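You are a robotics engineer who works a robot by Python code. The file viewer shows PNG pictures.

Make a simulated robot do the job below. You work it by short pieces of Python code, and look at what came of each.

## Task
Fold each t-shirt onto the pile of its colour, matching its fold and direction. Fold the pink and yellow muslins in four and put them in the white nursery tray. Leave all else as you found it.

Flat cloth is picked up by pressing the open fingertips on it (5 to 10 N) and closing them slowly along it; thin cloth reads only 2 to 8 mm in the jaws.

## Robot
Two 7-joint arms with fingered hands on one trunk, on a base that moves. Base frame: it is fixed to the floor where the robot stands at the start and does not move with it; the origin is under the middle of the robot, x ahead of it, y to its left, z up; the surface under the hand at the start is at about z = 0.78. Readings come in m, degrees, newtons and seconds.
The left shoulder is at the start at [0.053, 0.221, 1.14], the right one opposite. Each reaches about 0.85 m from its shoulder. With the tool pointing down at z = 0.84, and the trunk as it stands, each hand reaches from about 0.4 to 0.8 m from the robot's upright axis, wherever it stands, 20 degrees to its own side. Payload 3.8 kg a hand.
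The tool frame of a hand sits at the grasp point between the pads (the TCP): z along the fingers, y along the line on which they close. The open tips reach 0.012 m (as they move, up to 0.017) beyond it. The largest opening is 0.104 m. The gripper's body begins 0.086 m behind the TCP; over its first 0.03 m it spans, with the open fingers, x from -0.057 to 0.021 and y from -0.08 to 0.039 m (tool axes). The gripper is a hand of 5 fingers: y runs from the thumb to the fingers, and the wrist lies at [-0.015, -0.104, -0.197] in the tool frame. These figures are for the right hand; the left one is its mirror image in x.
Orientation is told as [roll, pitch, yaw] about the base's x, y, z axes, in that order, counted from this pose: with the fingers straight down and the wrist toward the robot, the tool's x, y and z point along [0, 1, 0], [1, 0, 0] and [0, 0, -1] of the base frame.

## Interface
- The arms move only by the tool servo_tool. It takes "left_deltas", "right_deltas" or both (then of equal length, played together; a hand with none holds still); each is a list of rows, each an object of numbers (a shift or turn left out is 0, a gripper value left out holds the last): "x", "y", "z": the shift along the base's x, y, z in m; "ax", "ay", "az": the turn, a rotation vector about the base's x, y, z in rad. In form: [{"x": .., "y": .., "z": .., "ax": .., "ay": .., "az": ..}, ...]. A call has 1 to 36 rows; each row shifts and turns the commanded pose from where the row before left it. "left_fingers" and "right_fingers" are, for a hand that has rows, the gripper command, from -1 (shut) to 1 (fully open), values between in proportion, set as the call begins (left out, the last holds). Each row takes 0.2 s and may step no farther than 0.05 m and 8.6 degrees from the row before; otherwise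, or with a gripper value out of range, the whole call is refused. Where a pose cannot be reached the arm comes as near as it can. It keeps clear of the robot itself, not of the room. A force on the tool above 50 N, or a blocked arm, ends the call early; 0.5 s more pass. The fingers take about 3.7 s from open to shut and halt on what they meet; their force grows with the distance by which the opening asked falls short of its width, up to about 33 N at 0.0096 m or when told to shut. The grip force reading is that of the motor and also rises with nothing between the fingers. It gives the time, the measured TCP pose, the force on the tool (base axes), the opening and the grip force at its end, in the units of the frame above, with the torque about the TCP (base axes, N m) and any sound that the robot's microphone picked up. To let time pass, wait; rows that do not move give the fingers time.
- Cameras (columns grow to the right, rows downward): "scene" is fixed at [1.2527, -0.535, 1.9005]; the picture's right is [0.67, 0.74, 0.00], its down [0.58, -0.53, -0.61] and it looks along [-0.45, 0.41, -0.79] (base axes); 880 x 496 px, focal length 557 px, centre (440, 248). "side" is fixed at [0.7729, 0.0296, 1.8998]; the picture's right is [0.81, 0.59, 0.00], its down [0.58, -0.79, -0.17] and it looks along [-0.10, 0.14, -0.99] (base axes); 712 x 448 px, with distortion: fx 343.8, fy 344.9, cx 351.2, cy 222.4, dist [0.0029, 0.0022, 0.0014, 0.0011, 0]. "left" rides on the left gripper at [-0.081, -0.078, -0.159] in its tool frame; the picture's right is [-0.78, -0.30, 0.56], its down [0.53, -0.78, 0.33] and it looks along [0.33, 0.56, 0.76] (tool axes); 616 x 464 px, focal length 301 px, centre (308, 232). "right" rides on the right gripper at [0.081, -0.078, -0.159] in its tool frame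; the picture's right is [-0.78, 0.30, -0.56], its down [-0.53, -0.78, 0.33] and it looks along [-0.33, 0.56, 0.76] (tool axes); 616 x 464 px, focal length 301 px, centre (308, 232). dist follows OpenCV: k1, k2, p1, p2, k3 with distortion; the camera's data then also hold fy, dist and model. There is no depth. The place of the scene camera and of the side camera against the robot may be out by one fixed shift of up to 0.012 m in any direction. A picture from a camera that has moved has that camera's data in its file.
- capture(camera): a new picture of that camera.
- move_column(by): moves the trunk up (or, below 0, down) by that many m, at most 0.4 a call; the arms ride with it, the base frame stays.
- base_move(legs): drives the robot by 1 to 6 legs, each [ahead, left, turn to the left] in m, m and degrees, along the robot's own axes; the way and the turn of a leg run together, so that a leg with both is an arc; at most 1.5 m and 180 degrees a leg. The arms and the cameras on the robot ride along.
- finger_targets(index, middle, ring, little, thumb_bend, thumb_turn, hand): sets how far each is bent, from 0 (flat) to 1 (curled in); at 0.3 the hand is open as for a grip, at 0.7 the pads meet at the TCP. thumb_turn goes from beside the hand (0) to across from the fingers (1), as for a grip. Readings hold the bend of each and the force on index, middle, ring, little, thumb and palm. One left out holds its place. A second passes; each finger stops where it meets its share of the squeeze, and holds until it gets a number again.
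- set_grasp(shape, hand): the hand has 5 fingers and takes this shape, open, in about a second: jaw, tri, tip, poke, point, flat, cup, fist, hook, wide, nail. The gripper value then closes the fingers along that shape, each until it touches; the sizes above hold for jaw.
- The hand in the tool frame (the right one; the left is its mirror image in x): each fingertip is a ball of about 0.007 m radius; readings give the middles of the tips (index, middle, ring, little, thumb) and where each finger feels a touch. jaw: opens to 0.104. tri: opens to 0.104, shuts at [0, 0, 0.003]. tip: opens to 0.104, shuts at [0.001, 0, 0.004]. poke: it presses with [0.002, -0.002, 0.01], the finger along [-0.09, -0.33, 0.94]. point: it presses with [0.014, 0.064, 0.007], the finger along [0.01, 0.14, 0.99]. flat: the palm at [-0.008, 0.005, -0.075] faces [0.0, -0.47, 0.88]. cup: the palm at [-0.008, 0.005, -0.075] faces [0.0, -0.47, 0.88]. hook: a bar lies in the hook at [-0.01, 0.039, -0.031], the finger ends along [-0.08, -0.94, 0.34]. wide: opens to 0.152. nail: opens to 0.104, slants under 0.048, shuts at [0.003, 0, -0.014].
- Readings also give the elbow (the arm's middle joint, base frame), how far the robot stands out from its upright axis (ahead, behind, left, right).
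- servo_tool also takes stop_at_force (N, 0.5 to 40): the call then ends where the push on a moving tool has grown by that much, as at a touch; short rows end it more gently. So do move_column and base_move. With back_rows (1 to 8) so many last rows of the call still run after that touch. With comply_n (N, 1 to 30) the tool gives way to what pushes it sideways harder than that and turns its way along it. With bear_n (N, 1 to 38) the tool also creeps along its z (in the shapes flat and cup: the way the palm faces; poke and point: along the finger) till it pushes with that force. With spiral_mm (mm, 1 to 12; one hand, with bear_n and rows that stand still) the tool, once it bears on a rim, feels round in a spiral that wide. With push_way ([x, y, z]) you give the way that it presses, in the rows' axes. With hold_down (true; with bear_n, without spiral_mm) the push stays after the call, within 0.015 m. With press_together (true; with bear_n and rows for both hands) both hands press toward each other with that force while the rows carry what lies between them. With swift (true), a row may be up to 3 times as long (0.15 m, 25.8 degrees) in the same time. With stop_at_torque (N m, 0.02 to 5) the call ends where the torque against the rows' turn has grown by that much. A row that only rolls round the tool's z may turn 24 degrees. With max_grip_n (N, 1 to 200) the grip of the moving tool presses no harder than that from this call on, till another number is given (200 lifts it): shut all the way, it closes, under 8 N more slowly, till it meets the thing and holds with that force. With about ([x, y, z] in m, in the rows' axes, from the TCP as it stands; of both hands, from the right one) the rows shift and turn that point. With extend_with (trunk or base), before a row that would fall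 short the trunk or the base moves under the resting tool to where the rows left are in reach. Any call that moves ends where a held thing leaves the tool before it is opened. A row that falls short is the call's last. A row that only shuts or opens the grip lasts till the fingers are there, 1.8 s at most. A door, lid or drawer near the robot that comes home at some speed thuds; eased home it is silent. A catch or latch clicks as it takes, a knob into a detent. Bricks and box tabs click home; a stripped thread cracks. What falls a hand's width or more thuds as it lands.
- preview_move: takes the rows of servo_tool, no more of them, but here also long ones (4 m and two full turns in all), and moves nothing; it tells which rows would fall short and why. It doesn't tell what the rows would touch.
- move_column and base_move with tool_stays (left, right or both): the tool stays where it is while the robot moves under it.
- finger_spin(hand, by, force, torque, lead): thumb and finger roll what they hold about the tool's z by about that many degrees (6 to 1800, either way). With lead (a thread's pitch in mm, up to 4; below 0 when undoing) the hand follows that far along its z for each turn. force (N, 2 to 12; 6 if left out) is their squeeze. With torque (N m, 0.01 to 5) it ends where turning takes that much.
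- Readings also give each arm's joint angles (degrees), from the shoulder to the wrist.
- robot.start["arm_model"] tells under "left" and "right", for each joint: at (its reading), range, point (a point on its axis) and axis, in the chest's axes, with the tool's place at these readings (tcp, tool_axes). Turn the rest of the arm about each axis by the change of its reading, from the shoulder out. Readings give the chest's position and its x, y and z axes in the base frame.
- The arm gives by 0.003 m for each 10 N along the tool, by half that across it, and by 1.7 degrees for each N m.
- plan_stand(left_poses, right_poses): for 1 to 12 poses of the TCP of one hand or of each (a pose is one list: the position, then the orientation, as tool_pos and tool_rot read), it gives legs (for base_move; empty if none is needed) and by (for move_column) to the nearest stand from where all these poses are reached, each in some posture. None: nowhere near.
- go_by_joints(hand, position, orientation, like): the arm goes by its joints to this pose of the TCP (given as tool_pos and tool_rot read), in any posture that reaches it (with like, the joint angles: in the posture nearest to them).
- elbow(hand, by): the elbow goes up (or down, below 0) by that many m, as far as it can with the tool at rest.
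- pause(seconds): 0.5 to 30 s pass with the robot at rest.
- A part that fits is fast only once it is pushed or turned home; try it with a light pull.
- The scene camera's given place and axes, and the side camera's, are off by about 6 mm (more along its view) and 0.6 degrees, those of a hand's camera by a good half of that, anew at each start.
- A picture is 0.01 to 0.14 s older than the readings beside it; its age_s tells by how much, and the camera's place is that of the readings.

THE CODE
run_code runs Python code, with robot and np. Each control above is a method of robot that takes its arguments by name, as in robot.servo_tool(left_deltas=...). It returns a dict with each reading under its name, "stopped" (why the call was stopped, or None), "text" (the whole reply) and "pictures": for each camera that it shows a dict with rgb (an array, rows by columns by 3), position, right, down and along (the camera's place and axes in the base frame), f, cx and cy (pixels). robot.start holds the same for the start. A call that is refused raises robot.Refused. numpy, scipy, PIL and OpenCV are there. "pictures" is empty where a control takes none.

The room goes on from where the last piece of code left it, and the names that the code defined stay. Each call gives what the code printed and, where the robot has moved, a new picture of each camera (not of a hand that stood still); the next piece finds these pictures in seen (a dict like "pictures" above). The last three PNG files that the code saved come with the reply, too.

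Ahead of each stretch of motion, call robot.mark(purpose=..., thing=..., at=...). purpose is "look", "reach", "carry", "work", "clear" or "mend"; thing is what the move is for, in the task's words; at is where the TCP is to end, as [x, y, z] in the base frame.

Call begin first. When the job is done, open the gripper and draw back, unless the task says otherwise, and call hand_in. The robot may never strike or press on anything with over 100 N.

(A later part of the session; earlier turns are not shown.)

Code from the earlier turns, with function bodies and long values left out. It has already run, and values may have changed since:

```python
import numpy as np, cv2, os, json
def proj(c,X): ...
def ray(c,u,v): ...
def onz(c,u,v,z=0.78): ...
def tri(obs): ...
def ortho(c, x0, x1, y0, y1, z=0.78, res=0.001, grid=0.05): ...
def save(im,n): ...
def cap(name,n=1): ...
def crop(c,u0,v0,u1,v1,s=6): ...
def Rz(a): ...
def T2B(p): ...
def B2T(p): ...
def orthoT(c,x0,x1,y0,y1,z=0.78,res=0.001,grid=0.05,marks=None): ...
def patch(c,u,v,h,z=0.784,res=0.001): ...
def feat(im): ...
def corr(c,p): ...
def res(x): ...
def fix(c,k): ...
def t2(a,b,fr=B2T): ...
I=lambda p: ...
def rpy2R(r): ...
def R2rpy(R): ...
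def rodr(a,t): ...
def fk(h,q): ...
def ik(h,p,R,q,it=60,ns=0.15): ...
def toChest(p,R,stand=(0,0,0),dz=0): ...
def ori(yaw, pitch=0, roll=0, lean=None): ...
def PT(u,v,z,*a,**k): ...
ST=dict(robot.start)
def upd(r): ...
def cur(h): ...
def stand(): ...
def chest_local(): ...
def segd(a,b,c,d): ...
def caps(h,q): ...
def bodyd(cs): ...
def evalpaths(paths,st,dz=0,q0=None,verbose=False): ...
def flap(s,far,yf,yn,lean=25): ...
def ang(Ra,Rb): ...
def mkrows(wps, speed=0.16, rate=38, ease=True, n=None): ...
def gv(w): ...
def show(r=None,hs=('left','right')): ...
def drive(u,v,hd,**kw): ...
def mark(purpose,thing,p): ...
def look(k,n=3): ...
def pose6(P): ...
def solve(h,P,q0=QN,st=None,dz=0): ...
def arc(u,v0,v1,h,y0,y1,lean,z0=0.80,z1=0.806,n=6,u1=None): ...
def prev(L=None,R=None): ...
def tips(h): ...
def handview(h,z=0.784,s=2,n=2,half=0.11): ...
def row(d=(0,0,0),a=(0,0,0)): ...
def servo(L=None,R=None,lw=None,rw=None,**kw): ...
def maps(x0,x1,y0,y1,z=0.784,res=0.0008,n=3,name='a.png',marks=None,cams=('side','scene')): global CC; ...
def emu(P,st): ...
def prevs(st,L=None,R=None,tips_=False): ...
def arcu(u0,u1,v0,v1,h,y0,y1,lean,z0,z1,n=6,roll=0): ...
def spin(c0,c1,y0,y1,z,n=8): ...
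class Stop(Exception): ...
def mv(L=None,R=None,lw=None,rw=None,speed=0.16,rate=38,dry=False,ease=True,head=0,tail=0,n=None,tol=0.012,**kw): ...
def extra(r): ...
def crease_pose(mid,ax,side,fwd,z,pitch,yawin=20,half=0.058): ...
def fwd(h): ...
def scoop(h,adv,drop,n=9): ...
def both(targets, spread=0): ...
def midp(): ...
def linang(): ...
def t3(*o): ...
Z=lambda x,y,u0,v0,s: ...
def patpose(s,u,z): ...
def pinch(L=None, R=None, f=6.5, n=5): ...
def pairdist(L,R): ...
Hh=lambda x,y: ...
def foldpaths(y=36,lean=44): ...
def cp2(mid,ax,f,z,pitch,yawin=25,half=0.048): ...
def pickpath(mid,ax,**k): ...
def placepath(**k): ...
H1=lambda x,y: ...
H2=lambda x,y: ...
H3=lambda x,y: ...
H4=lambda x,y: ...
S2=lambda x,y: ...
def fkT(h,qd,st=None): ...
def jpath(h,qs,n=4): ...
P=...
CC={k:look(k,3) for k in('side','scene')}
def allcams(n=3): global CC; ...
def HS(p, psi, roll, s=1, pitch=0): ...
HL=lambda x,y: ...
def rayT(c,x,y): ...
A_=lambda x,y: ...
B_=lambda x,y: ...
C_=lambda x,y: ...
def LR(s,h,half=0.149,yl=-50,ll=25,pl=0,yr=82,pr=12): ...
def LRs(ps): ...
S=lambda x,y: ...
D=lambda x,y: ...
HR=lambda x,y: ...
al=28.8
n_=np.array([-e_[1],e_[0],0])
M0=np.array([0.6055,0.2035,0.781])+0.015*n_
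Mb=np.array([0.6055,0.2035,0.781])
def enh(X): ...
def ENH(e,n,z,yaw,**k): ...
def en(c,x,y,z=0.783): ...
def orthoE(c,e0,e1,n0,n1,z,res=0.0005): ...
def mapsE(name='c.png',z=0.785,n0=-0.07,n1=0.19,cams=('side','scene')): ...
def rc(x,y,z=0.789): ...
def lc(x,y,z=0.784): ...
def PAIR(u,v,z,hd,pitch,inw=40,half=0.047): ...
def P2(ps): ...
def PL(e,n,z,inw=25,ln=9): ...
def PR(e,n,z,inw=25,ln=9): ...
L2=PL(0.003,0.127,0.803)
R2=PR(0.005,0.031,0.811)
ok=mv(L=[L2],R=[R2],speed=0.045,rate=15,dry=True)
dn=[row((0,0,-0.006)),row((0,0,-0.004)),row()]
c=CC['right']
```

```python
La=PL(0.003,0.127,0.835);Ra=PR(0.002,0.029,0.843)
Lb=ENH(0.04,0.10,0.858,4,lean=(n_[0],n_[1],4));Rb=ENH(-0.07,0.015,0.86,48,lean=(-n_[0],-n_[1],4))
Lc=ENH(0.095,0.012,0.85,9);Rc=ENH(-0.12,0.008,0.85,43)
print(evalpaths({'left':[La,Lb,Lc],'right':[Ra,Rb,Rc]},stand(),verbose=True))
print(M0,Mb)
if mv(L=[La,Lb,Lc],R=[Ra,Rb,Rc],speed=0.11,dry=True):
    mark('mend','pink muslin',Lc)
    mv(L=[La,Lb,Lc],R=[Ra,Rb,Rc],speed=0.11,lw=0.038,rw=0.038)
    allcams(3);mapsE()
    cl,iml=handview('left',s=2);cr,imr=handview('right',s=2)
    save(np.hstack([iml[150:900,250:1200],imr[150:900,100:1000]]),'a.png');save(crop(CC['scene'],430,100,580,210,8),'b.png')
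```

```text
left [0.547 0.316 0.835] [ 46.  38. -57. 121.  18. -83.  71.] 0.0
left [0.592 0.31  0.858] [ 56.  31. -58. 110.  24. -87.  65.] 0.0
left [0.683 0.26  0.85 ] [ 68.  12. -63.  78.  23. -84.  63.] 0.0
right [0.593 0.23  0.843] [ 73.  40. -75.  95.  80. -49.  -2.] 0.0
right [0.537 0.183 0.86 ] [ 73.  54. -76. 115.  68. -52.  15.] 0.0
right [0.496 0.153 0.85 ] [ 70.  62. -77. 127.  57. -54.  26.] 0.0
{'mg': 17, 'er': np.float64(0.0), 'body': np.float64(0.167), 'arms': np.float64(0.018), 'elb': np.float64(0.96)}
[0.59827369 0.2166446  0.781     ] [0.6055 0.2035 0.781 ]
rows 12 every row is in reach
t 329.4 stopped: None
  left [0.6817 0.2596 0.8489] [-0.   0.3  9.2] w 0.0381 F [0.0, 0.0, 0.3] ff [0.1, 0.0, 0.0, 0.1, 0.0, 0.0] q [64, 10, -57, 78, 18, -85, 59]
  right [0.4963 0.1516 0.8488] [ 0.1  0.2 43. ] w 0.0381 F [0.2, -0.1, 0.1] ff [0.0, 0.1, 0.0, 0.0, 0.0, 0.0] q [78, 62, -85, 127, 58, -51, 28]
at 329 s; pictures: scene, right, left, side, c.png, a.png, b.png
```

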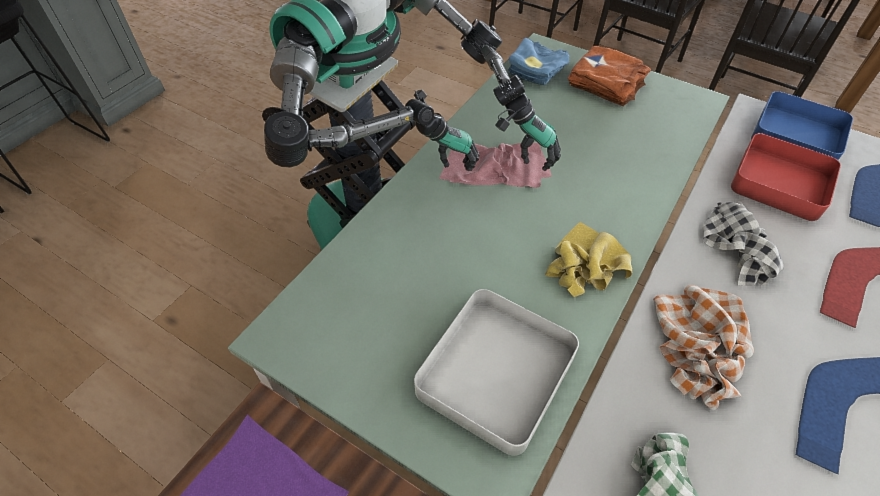

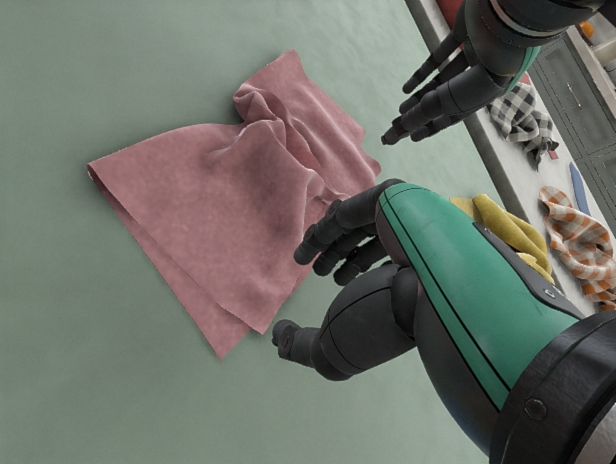

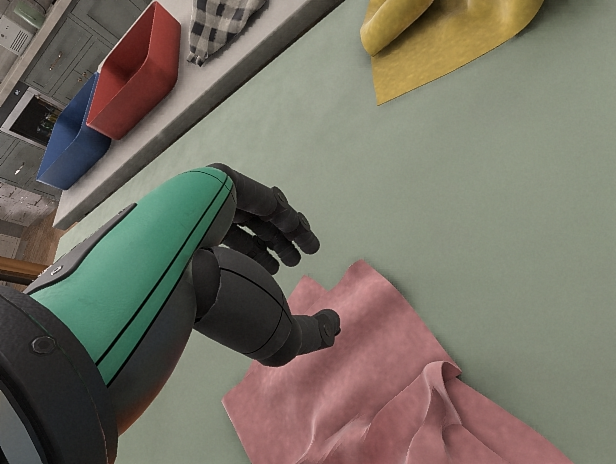

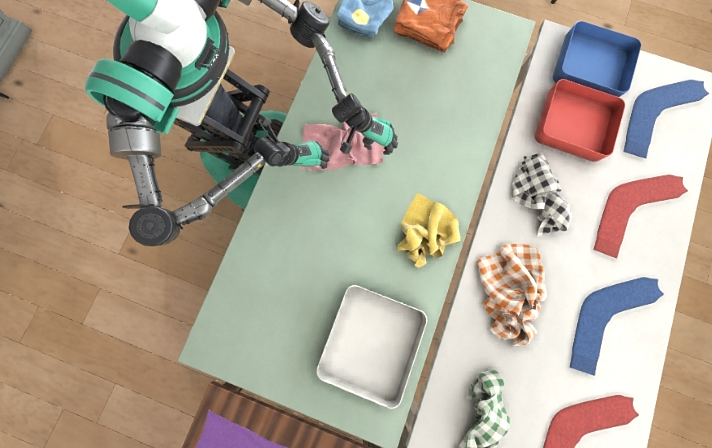

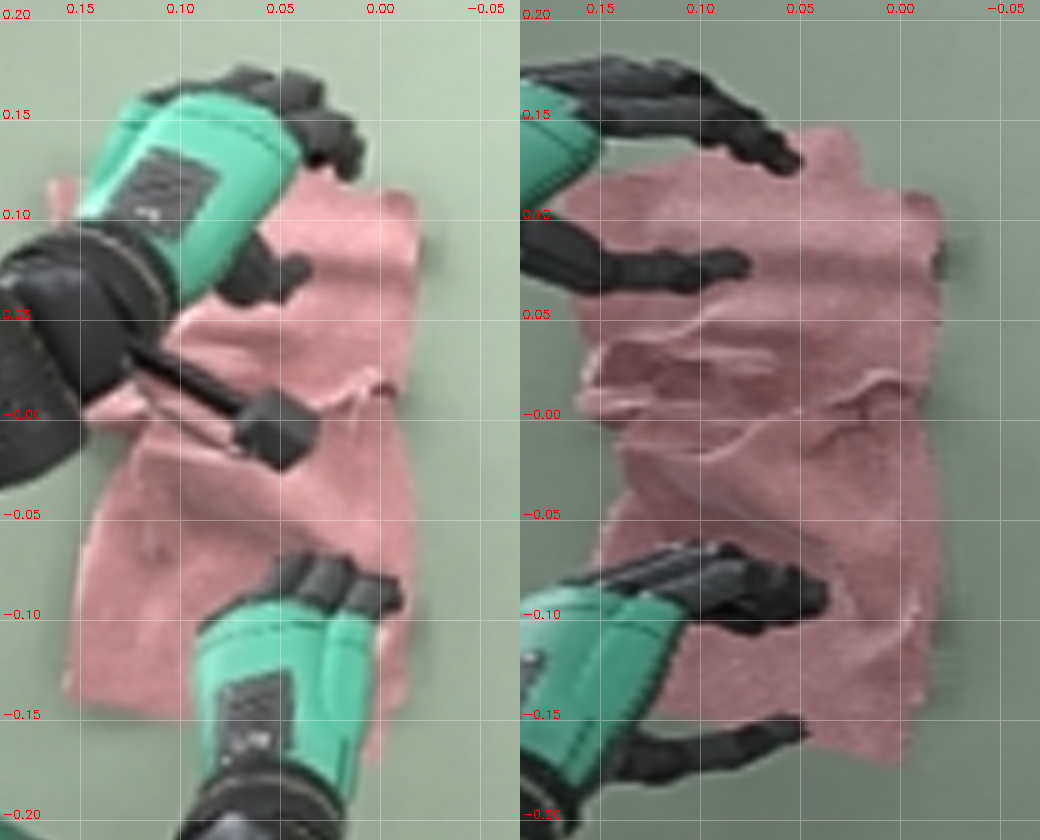

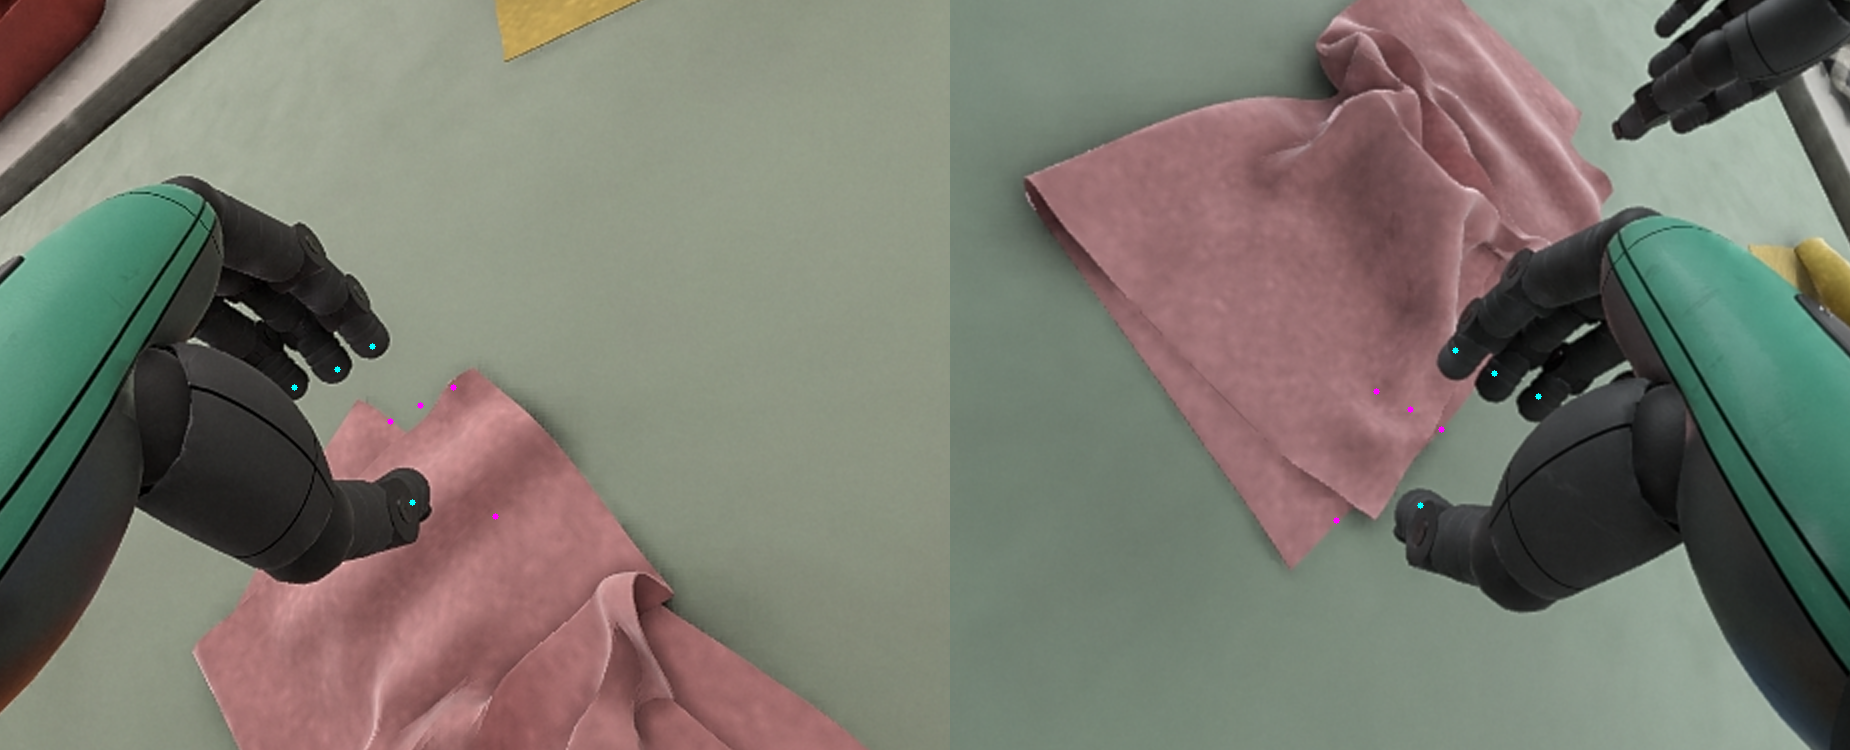

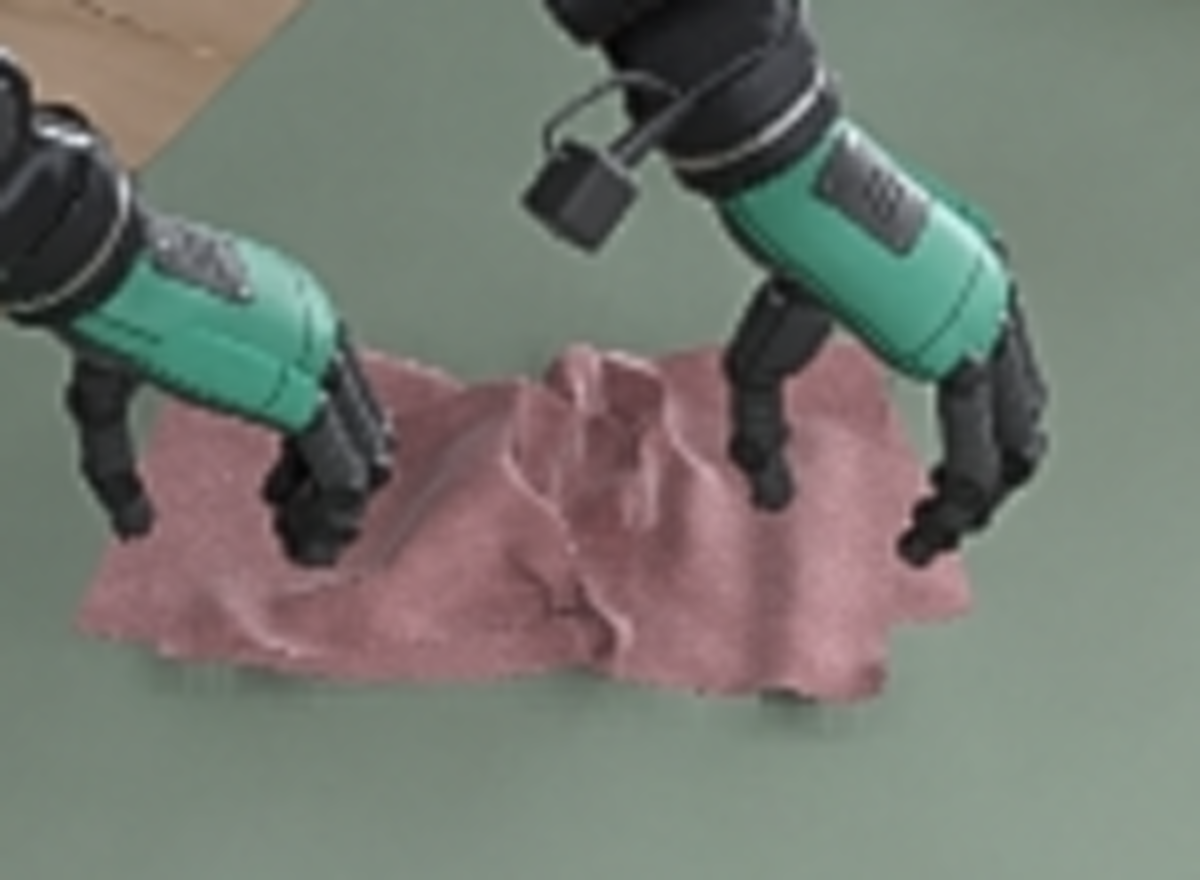

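```python
save(np.hstack([crop(cl,290,230,450,390,5),crop(cr,180,230,340,390,5)]),'a.png')
def hp(xy,x0,y0,s=2): return ((xy[0]+x0+.5)/s-.5,(xy[1]+y0+.5)/s-.5)
for xy in [(475,368),(457,376),(425,412),(410,427),(360,400),(530,415),(575,480)]: print('L',xy,en(cl,*hp(xy,250,150),z=0.786))
for xy in [(1376,518),(1350,505),(1290,462),(1405,465),(1440,415),(1290,568)]: print('R',xy,en(cr,*hp((xy[0]-950,xy[1]),100,150),z=0.791))
def LR2(s,h,half=0.13,pl=0,pr=0,yl=9,yr=43,ll=0,lr=0,e0=0.0):
    return ENH(e0+half,s,0.781+h,yl,pitch=pl,lean=(n_[0],n_[1],ll)),ENH(e0-half+0.004,s+0.004,0.787+h,yr,pitch=pr,lean=(-n_[0],-n_[1],lr))
for name,pts in {'a':[(0,0.01,0,0),(0,0.15,12,10),(-0.02,0.30,28,22),(-0.04,0.328,30,25),(0,0.297,28,22),(0.06,0.25,24,18),(0.135,0.195,18,12),(0.21,0.15,12,8),(0.15,0.119,8,4),(0.09,0.08,4,2),(0.04,0.03,0,0)]}.items():
    ps=[LR2(s,h,pl=a,pr=b) for s,h,a,b in pts]
    print(evalpaths(P2(ps),stand(),verbose=True))
```

```text
L (475, 368) [ 0.114 -0.014  0.005]
L (457, 376) [ 0.117 -0.006  0.005]
L (425, 412) [0.117 0.014 0.005]
L (410, 427) [0.118 0.023 0.005]
L (360, 400) [0.146 0.033 0.005]
L (530, 415) [ 0.083 -0.015  0.005]
L (575, 480) [ 0.056 -0.009  0.005]
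R (1376, 518) [-0.139 -0.01   0.01 ]
R (1350, 505) [-0.142  0.002  0.01 ]
R (1290, 462) [-0.145  0.029  0.01 ]
R (1405, 465) [-0.116 -0.007  0.01 ]
R (1440, 415) [-0.088 -0.007  0.01 ]
R (1290, 568) [-0.171  0.005  0.01 ]
left [0.719 0.266 0.791] [ 66.   7. -63.  62.  20. -72.  60.] 0.0
left [0.719 0.266 0.931] [ 73.  13. -62.  81.  17. -83.  63.] 0.0
left [0.729 0.249 1.081] [ 85.  11. -63.  85.  12. -88.  64.] 0.0
left [0.739 0.231 1.109] [ 90.   8. -64.  80.  13. -87.  64.] 0.0
left [0.719 0.266 1.078] [ 86.  16. -65.  90.  15. -89.  66.] 0.0
left [0.691 0.319 1.031] [ 80.  28. -64. 102.  18. -89.  67.] 0.0
left [0.654 0.384 0.976] [ 73.  42. -63. 113.  24. -86.  68.] 0.0
left [0.618 0.45  0.931] [ 67.  56. -61. 120.  31. -79.  67.] 0.0
left [0.647 0.398 0.9  ] [ 69.  43. -65. 108.  29. -81.  67.] 0.0
left [0.676 0.345 0.861] [ 71.  30. -69.  93.  29. -79.  67.] 0.0
left [0.7   0.301 0.811] [ 71.  19. -72.  75.  29. -74.  65.] 0.0
right [0.493 0.146 0.797] [ 65.  62. -81. 124.  50. -48.  27.] 0.0
right [0.493 0.146 0.937] [ 74.  72. -70. 136.  63. -49.  26.] 0.0
right [0.503 0.129 1.087] [ 85.  79. -57. 136.  86. -49.  19.] 0.0
right [0.512 0.111 1.115] [ 86.  81. -55. 133.  92. -47.  14.] 0.0
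right [0.493 0.146 1.084] [ 85.  77. -57. 138.  81. -50.  25.] 0.0
right [0.464 0.199 1.037] [ 83.  66. -63. 143.  65. -57.  40.] 0.006
right [0.428 0.265 0.982] [ 82.  48. -72. 143.  49. -70.  53.] 0.007
right [0.392 0.33  0.937] [ 81.  30. -82. 139.  39. -80.  64.] 0.0
right [0.421 0.278 0.906] [ 79.  42. -83. 138.  43. -71.  55.] 0.0
right [0.45  0.225 0.867] [ 75.  53. -84. 135.  45. -61.  45.] 0.0
right [0.474 0.181 0.817] [ 70.  58. -85. 128.  46. -53.  36.] 0.0
{'mg': 1, 'er': np.float64(0.007), 'body': np.float64(0.033), 'arms': np.float64(0.039), 'elb': np.float64(1.0)}
at 329 s; pictures: a.png
```

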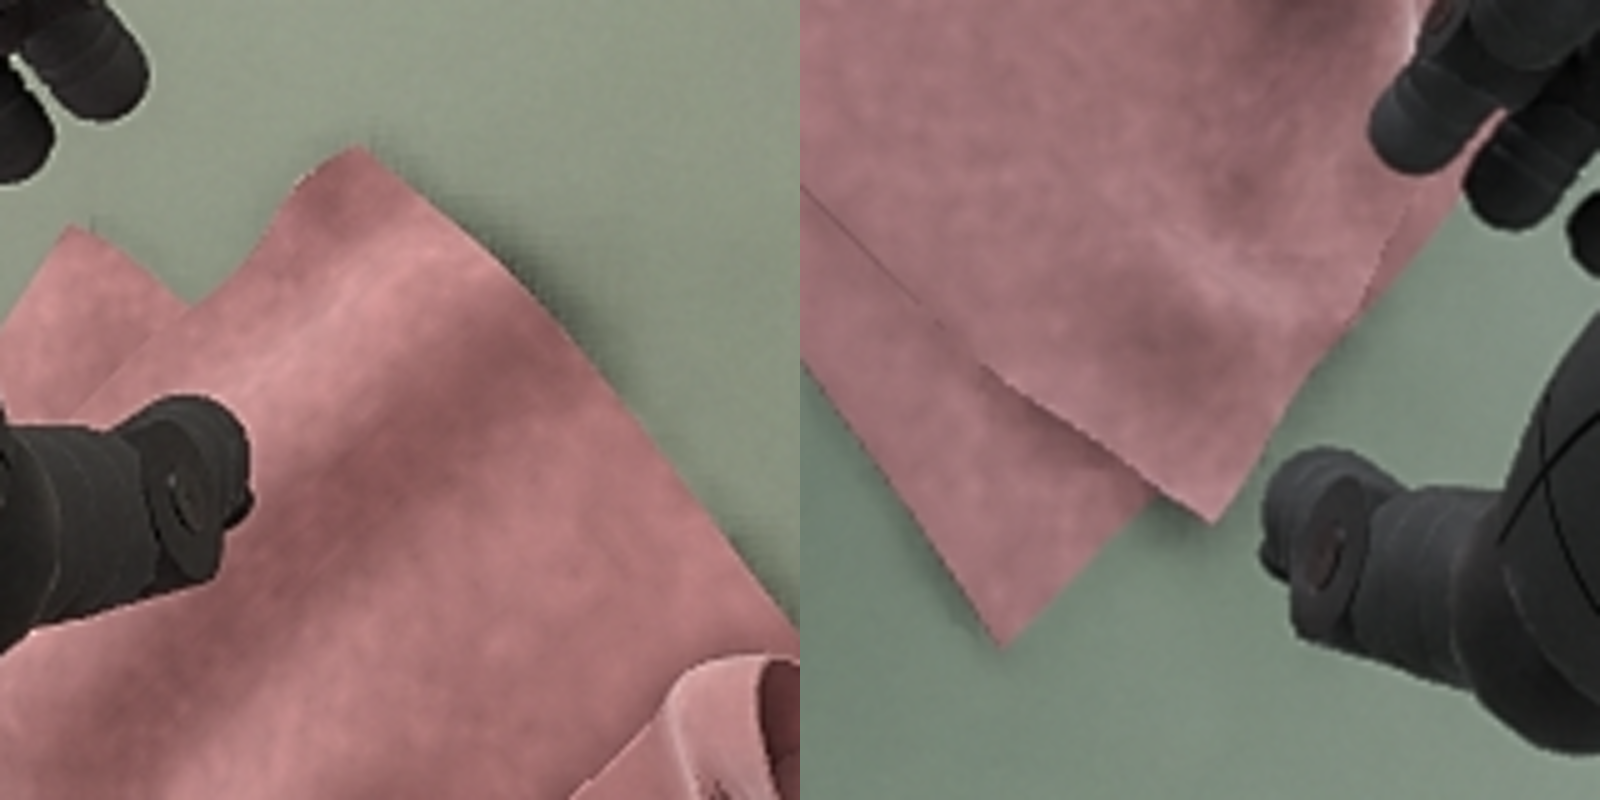

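```python
def mkpath(pts,half=0.13,e0=0.0): return [LR2(s,h,half=half,yl=yl,pl=pl,yr=yr,pr=pr,e0=e0) for s,h,yl,pl,yr,pr in pts]
ptsA=[(0,0.012,9,0,43,0),(0,0.15,2,18,55,6),(-0.03,0.30,-5,36,65,14),(-0.055,0.335,-5,38,65,15),(-0.015,0.297,-5,36,66,14),(0.045,0.25,-5,30,70,12),(0.12,0.195,-5,22,72,10),(0.195,0.15,-3,14,72,8),(0.135,0.119,0,10,66,5),(0.075,0.08,4,5,56,2),(0.025,0.03,9,0,45,0)]
for e0 in (0.0,0.015):
    print(evalpaths(P2(mkpath(ptsA,e0=e0)),stand(),verbose=e0>0))
```

```text
{'mg': 11, 'er': np.float64(0.0), 'body': np.float64(0.049), 'arms': np.float64(0.014), 'elb': np.float64(1.0)}
left [0.733 0.273 0.793] [ 68.   6. -62.  58.  21. -70.  58.] 0.0
left [0.733 0.273 0.931] [ 71.  18. -63.  84.  15. -74.  60.] 0.0
left [0.747 0.247 1.081] [ 80.  19. -61.  91.  11. -70.  58.] 0.0
left [0.759 0.225 1.116] [ 85.  14. -61.  85.  11. -69.  57.] 0.0
left [0.74  0.26  1.078] [ 79.  22. -61.  94.  11. -70.  58.] 0.0
left [0.711 0.313 1.031] [ 74.  32. -59. 104.  17. -71.  57.] 0.0
left [0.675 0.379 0.976] [ 67.  45. -58. 112.  26. -69.  55.] 0.0
left [0.639 0.444 0.931] [ 62.  57. -56. 116.  34. -67.  54.] 0.0
left [0.668 0.392 0.9  ] [ 65.  42. -60. 105.  30. -73.  56.] 0.0
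left [0.696 0.339 0.861] [ 68.  28. -64.  88.  28. -75.  58.] 0.0
left [0.721 0.295 0.811] [ 70.  14. -67.  67.  27. -72.  61.] 0.0
right [0.506 0.154 0.799] [ 66.  59. -81. 121.  51. -48.  26.] 0.0
right [0.506 0.154 0.937] [ 79.  66. -72. 127.  80. -52.   5.] 0.0
right [0.521 0.127 1.087] [ 88.  67. -59. 117. 110. -62. -16.] 0.0
right [0.533 0.105 1.122] [ 90.  66. -55. 111. 113. -67. -19.] 0.0
right [0.514 0.14  1.084] [ 86.  66. -56. 118. 108. -62. -14.] 0.0
right [0.485 0.193 1.037] [ 83.  61. -61. 124.  99. -59.  -9.] 0.0
right [0.448 0.259 0.982] [ 81.  52. -69. 129.  83. -56.   4.] 0.0
right [0.412 0.324 0.937] [ 79.  39. -77. 130.  65. -57.  20.] 0.0
right [0.441 0.272 0.906] [ 76.  47. -77. 130.  65. -56.  17.] 0.0
right [0.47  0.219 0.867] [ 72.  54. -78. 128.  60. -55.  20.] 0.0
right [0.494 0.175 0.817] [ 66.  57. -78. 124.  51. -52.  27.] 0.0
{'mg': 14, 'er': np.float64(0.0), 'body': np.float64(0.062), 'arms': np.float64(0.014), 'elb': np.float64(1.0)}
at 329 s; pictures: none, as the robot has not moved
```

```python
Lh=ENH(0.104,-0.002,0.812,9);Rh=ENH(-0.128,0.008,0.818,43)
mv(L=[Lh],R=[Rh],lw=0.030,rw=0.031,speed=0.08)
cl,iml=handview('left',s=3);cr,imr=handview('right',s=3,z=0.791)
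save(np.hstack([iml[550:1200,650:1400],imr[550:1200,500:1250]]),'b.png')
r=pinch(L=((0,0,-0.018),+1),R=((0,0,-0.017),-1),f=6)
allcams(2)
save(np.hstack([crop(CC['left'],215,180,465,400,3),crop(CC['right'],165,180,415,400,3)]),'a.png');mapsE()
```

```text
t 330.5 stopped: None
  left [0.6982 0.2523 0.8116] [ 0.2 -0.1  9.2] w 0.0288 F [-0.1, -0.2, 0.3] ff [0.1, 0.1, 0.0, 0.0, 0.0, 0.0] q [63, 7, -58, 69, 16, -78, 59]
  right [0.4893 0.1496 0.8184] [ 0.  -0.2 43. ] w 0.03 F [0.3, 0.1, 0.2] ff [0.0, 0.1, 0.0, 0.0, 0.0, 0.0] q [74, 63, -87, 126, 52, -48, 30]
t 331.8 stopped: None
  left [0.6981 0.2523 0.7906] [-0.1 -0.4  9.2] w 0.0294 F [0.3, 0.5, 8.1] ff [2.1, 0.0, 0.0, 0.0, 3.1, 0.0] q [62, 6, -59, 67, 14, -76, 60]
  right [0.4903 0.1504 0.7976] [-0.1 -0.7 43. ] w 0.0311 F [1.3, -0.5, 6.2] ff [0.0, 0.0, 0.0, 0.1, 0.0, 0.1] q [71, 62, -88, 124, 48, -45, 31]
t 333.7 stopped: None
  left [0.7127 0.2543 0.7908] [-0.  -0.2  9.3] w 0.0 F [0.1, -0.3, 4.1] ff [0.0, 0.0, 0.0, 0.0, 0.0, 0.0] q [63, 4, -58, 62, 15, -73, 58]
  right [0.4787 0.1397 0.7978] [-0.1 -0.5 43.2] w 0.0 F [0.0, -0.6, 7.4] ff [0.0, 0.0, 0.0, 0.0, 0.0, 0.0] q [70, 65, -88, 127, 48, -45, 30]
at 335 s; pictures: scene, right, left, side, b.png, a.png, c.png
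```

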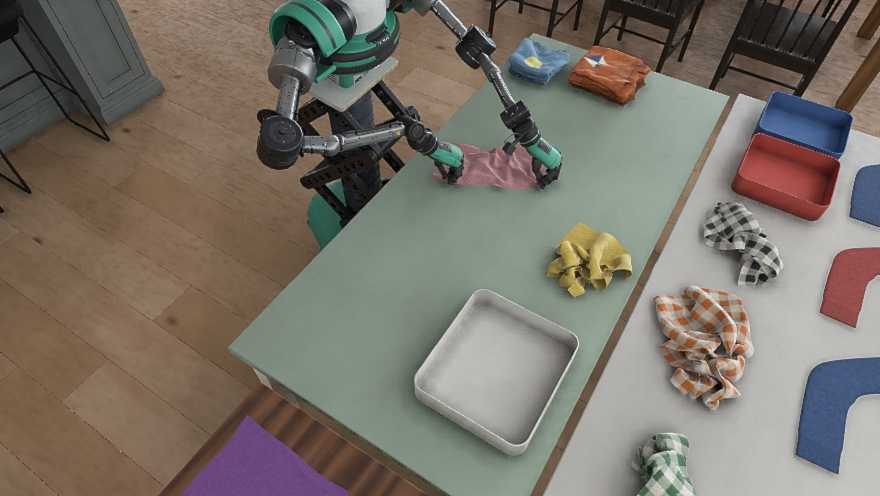

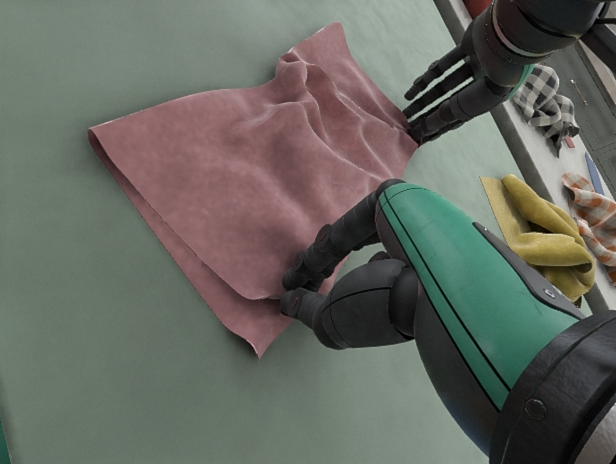

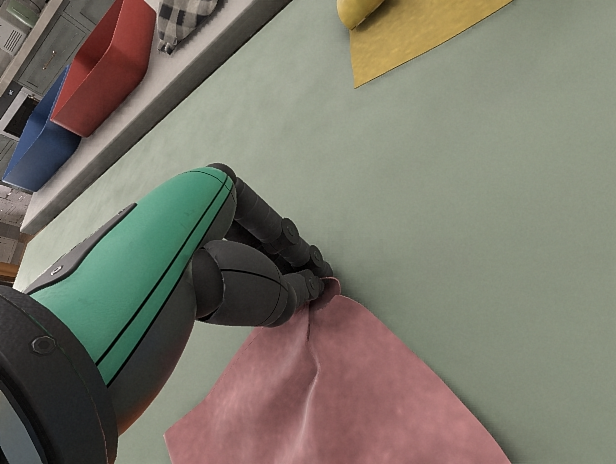

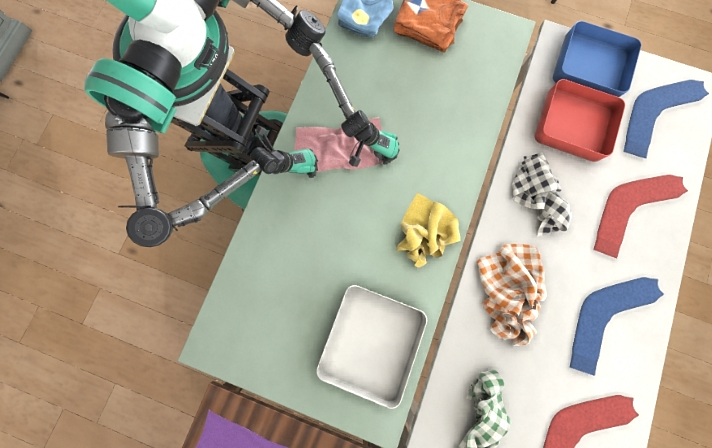

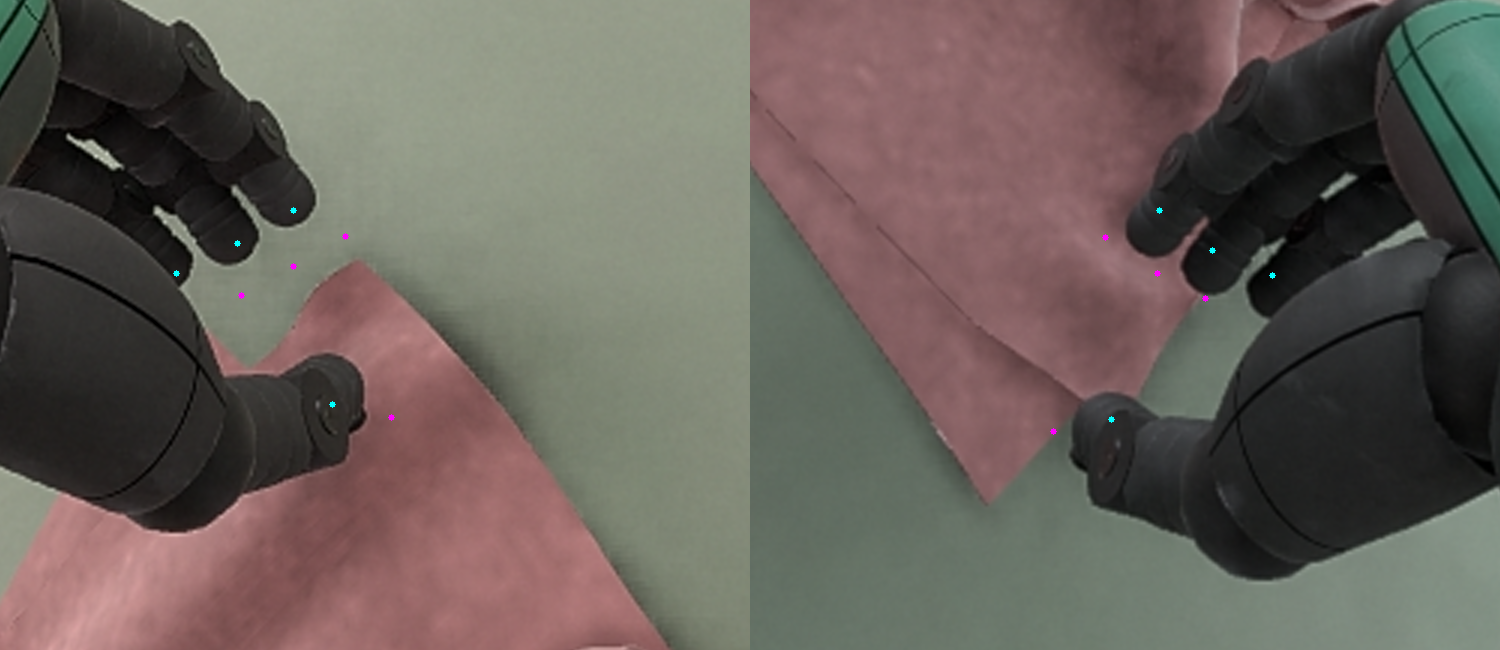

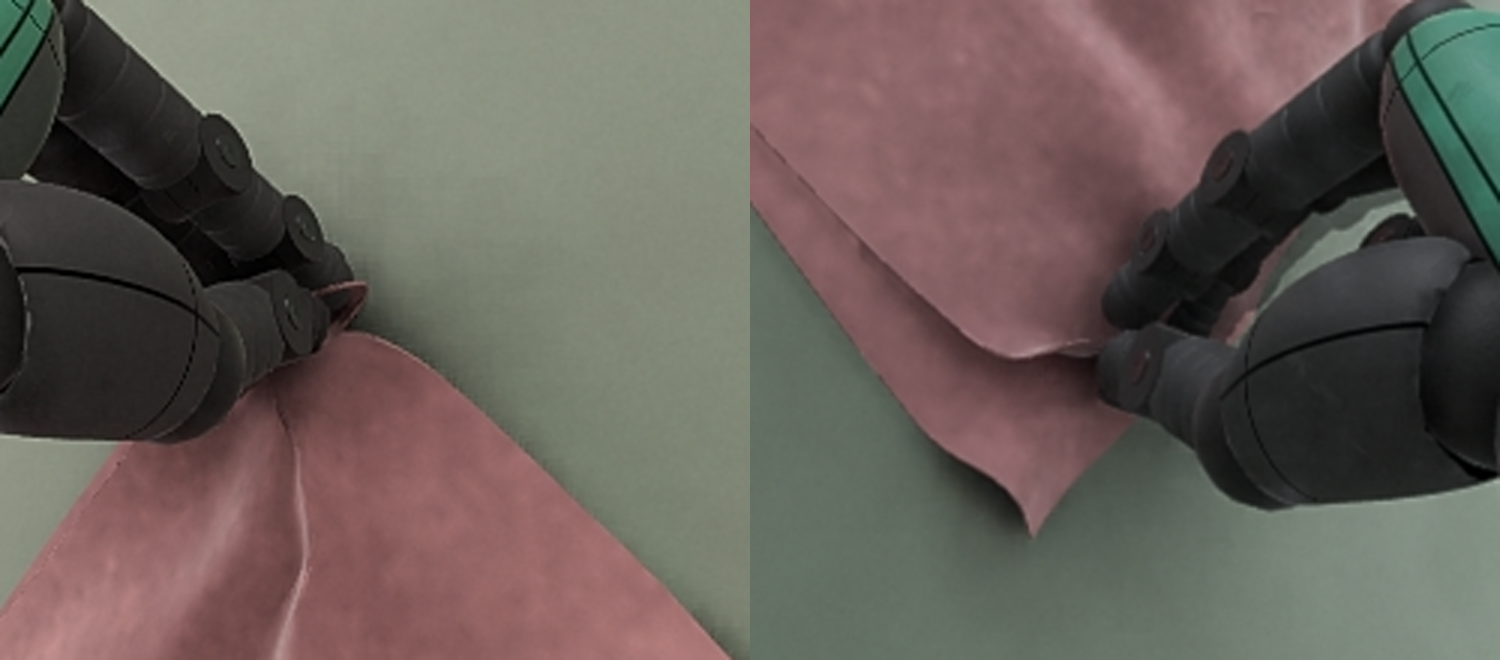

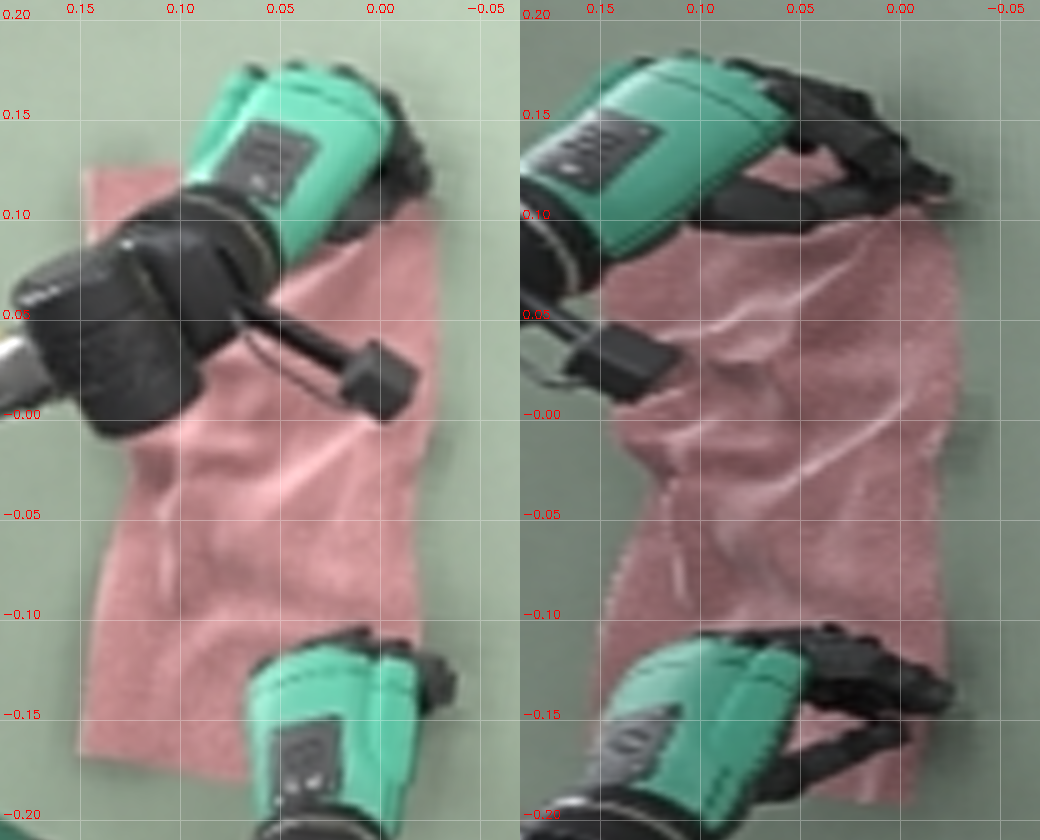

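```python
print(enh(cur('left')[0]),enh(cur('right')[0]),pairdist() if callable(pairdist) else pairdist)
P=LR2(-0.002,0.03,half=0.131,e0=-0.012);Q=LR2(0.0,0.13,half=0.131,yl=3,pl=15,yr=53,pr=5,e0=0.0)
mark('mend','pink muslin',Q[0])
mv(L=[P[0],Q[0]],R=[P[1],Q[1]],speed=0.12)
allcams(2)
save(np.hstack([cv2.resize(CC[k]['rgb'],None,fx=1.5,fy=1.5) for k in('left','right')]),'a.png');save(crop(CC['scene'],410,60,590,210,7),'b.png')
```

```text
Traceback (most recent call last):
  File "code154", line 1, in <module>
    print(enh(cur('left')[0]),enh(cur('right')[0]),pairdist() if callable(pairdist) else pairdist)
                                                   ~~~~~~~~^^
TypeError: pairdist() missing 2 required positional arguments: 'L' and 'R'
at 335 s; pictures: none, as the robot has not moved
```

```python
print(enh(cur('left')[0]),enh(cur('right')[0]))
P=LR2(-0.004,0.03,half=0.132,e0=-0.013);Q=LR2(0.0,0.13,half=0.132,yl=3,pl=15,yr=53,pr=5,e0=0.0)
mark('mend','pink muslin',Q[0])
mv(L=[P[0],Q[0]],R=[P[1],Q[1]],speed=0.12)
allcams(2)
save(np.hstack([cv2.resize(CC[k]['rgb'],None,fx=1.5,fy=1.5) for k in('left','right')]),'a.png');save(crop(CC['scene'],410,60,590,210,7),'b.png')
```

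```text
[ 0.118 -0.007  0.01 ] [-0.142  0.005  0.017]
t 336.5 stopped: None
  left [0.7211 0.2678 0.9093] [  0.4 -14.7   3.1] w 0.0 F [-0.4, -0.1, -0.5] ff [0.0, 0.1, 0.1, 0.1, 0.1, 0.0] q [66, 14, -58, 84, 11, -77, 56]
  right [0.4912 0.145  0.9143] [-0.1 -4.6 53. ] w 0.0 F [0.2, 0.0, 0.2] ff [0.1, 0.0, 0.0, 0.0, 0.0, 0.0] q [81, 69, -79, 130, 76, -49, 10]
at 337 s; pictures: scene, right, left, side, a.png, b.png
```

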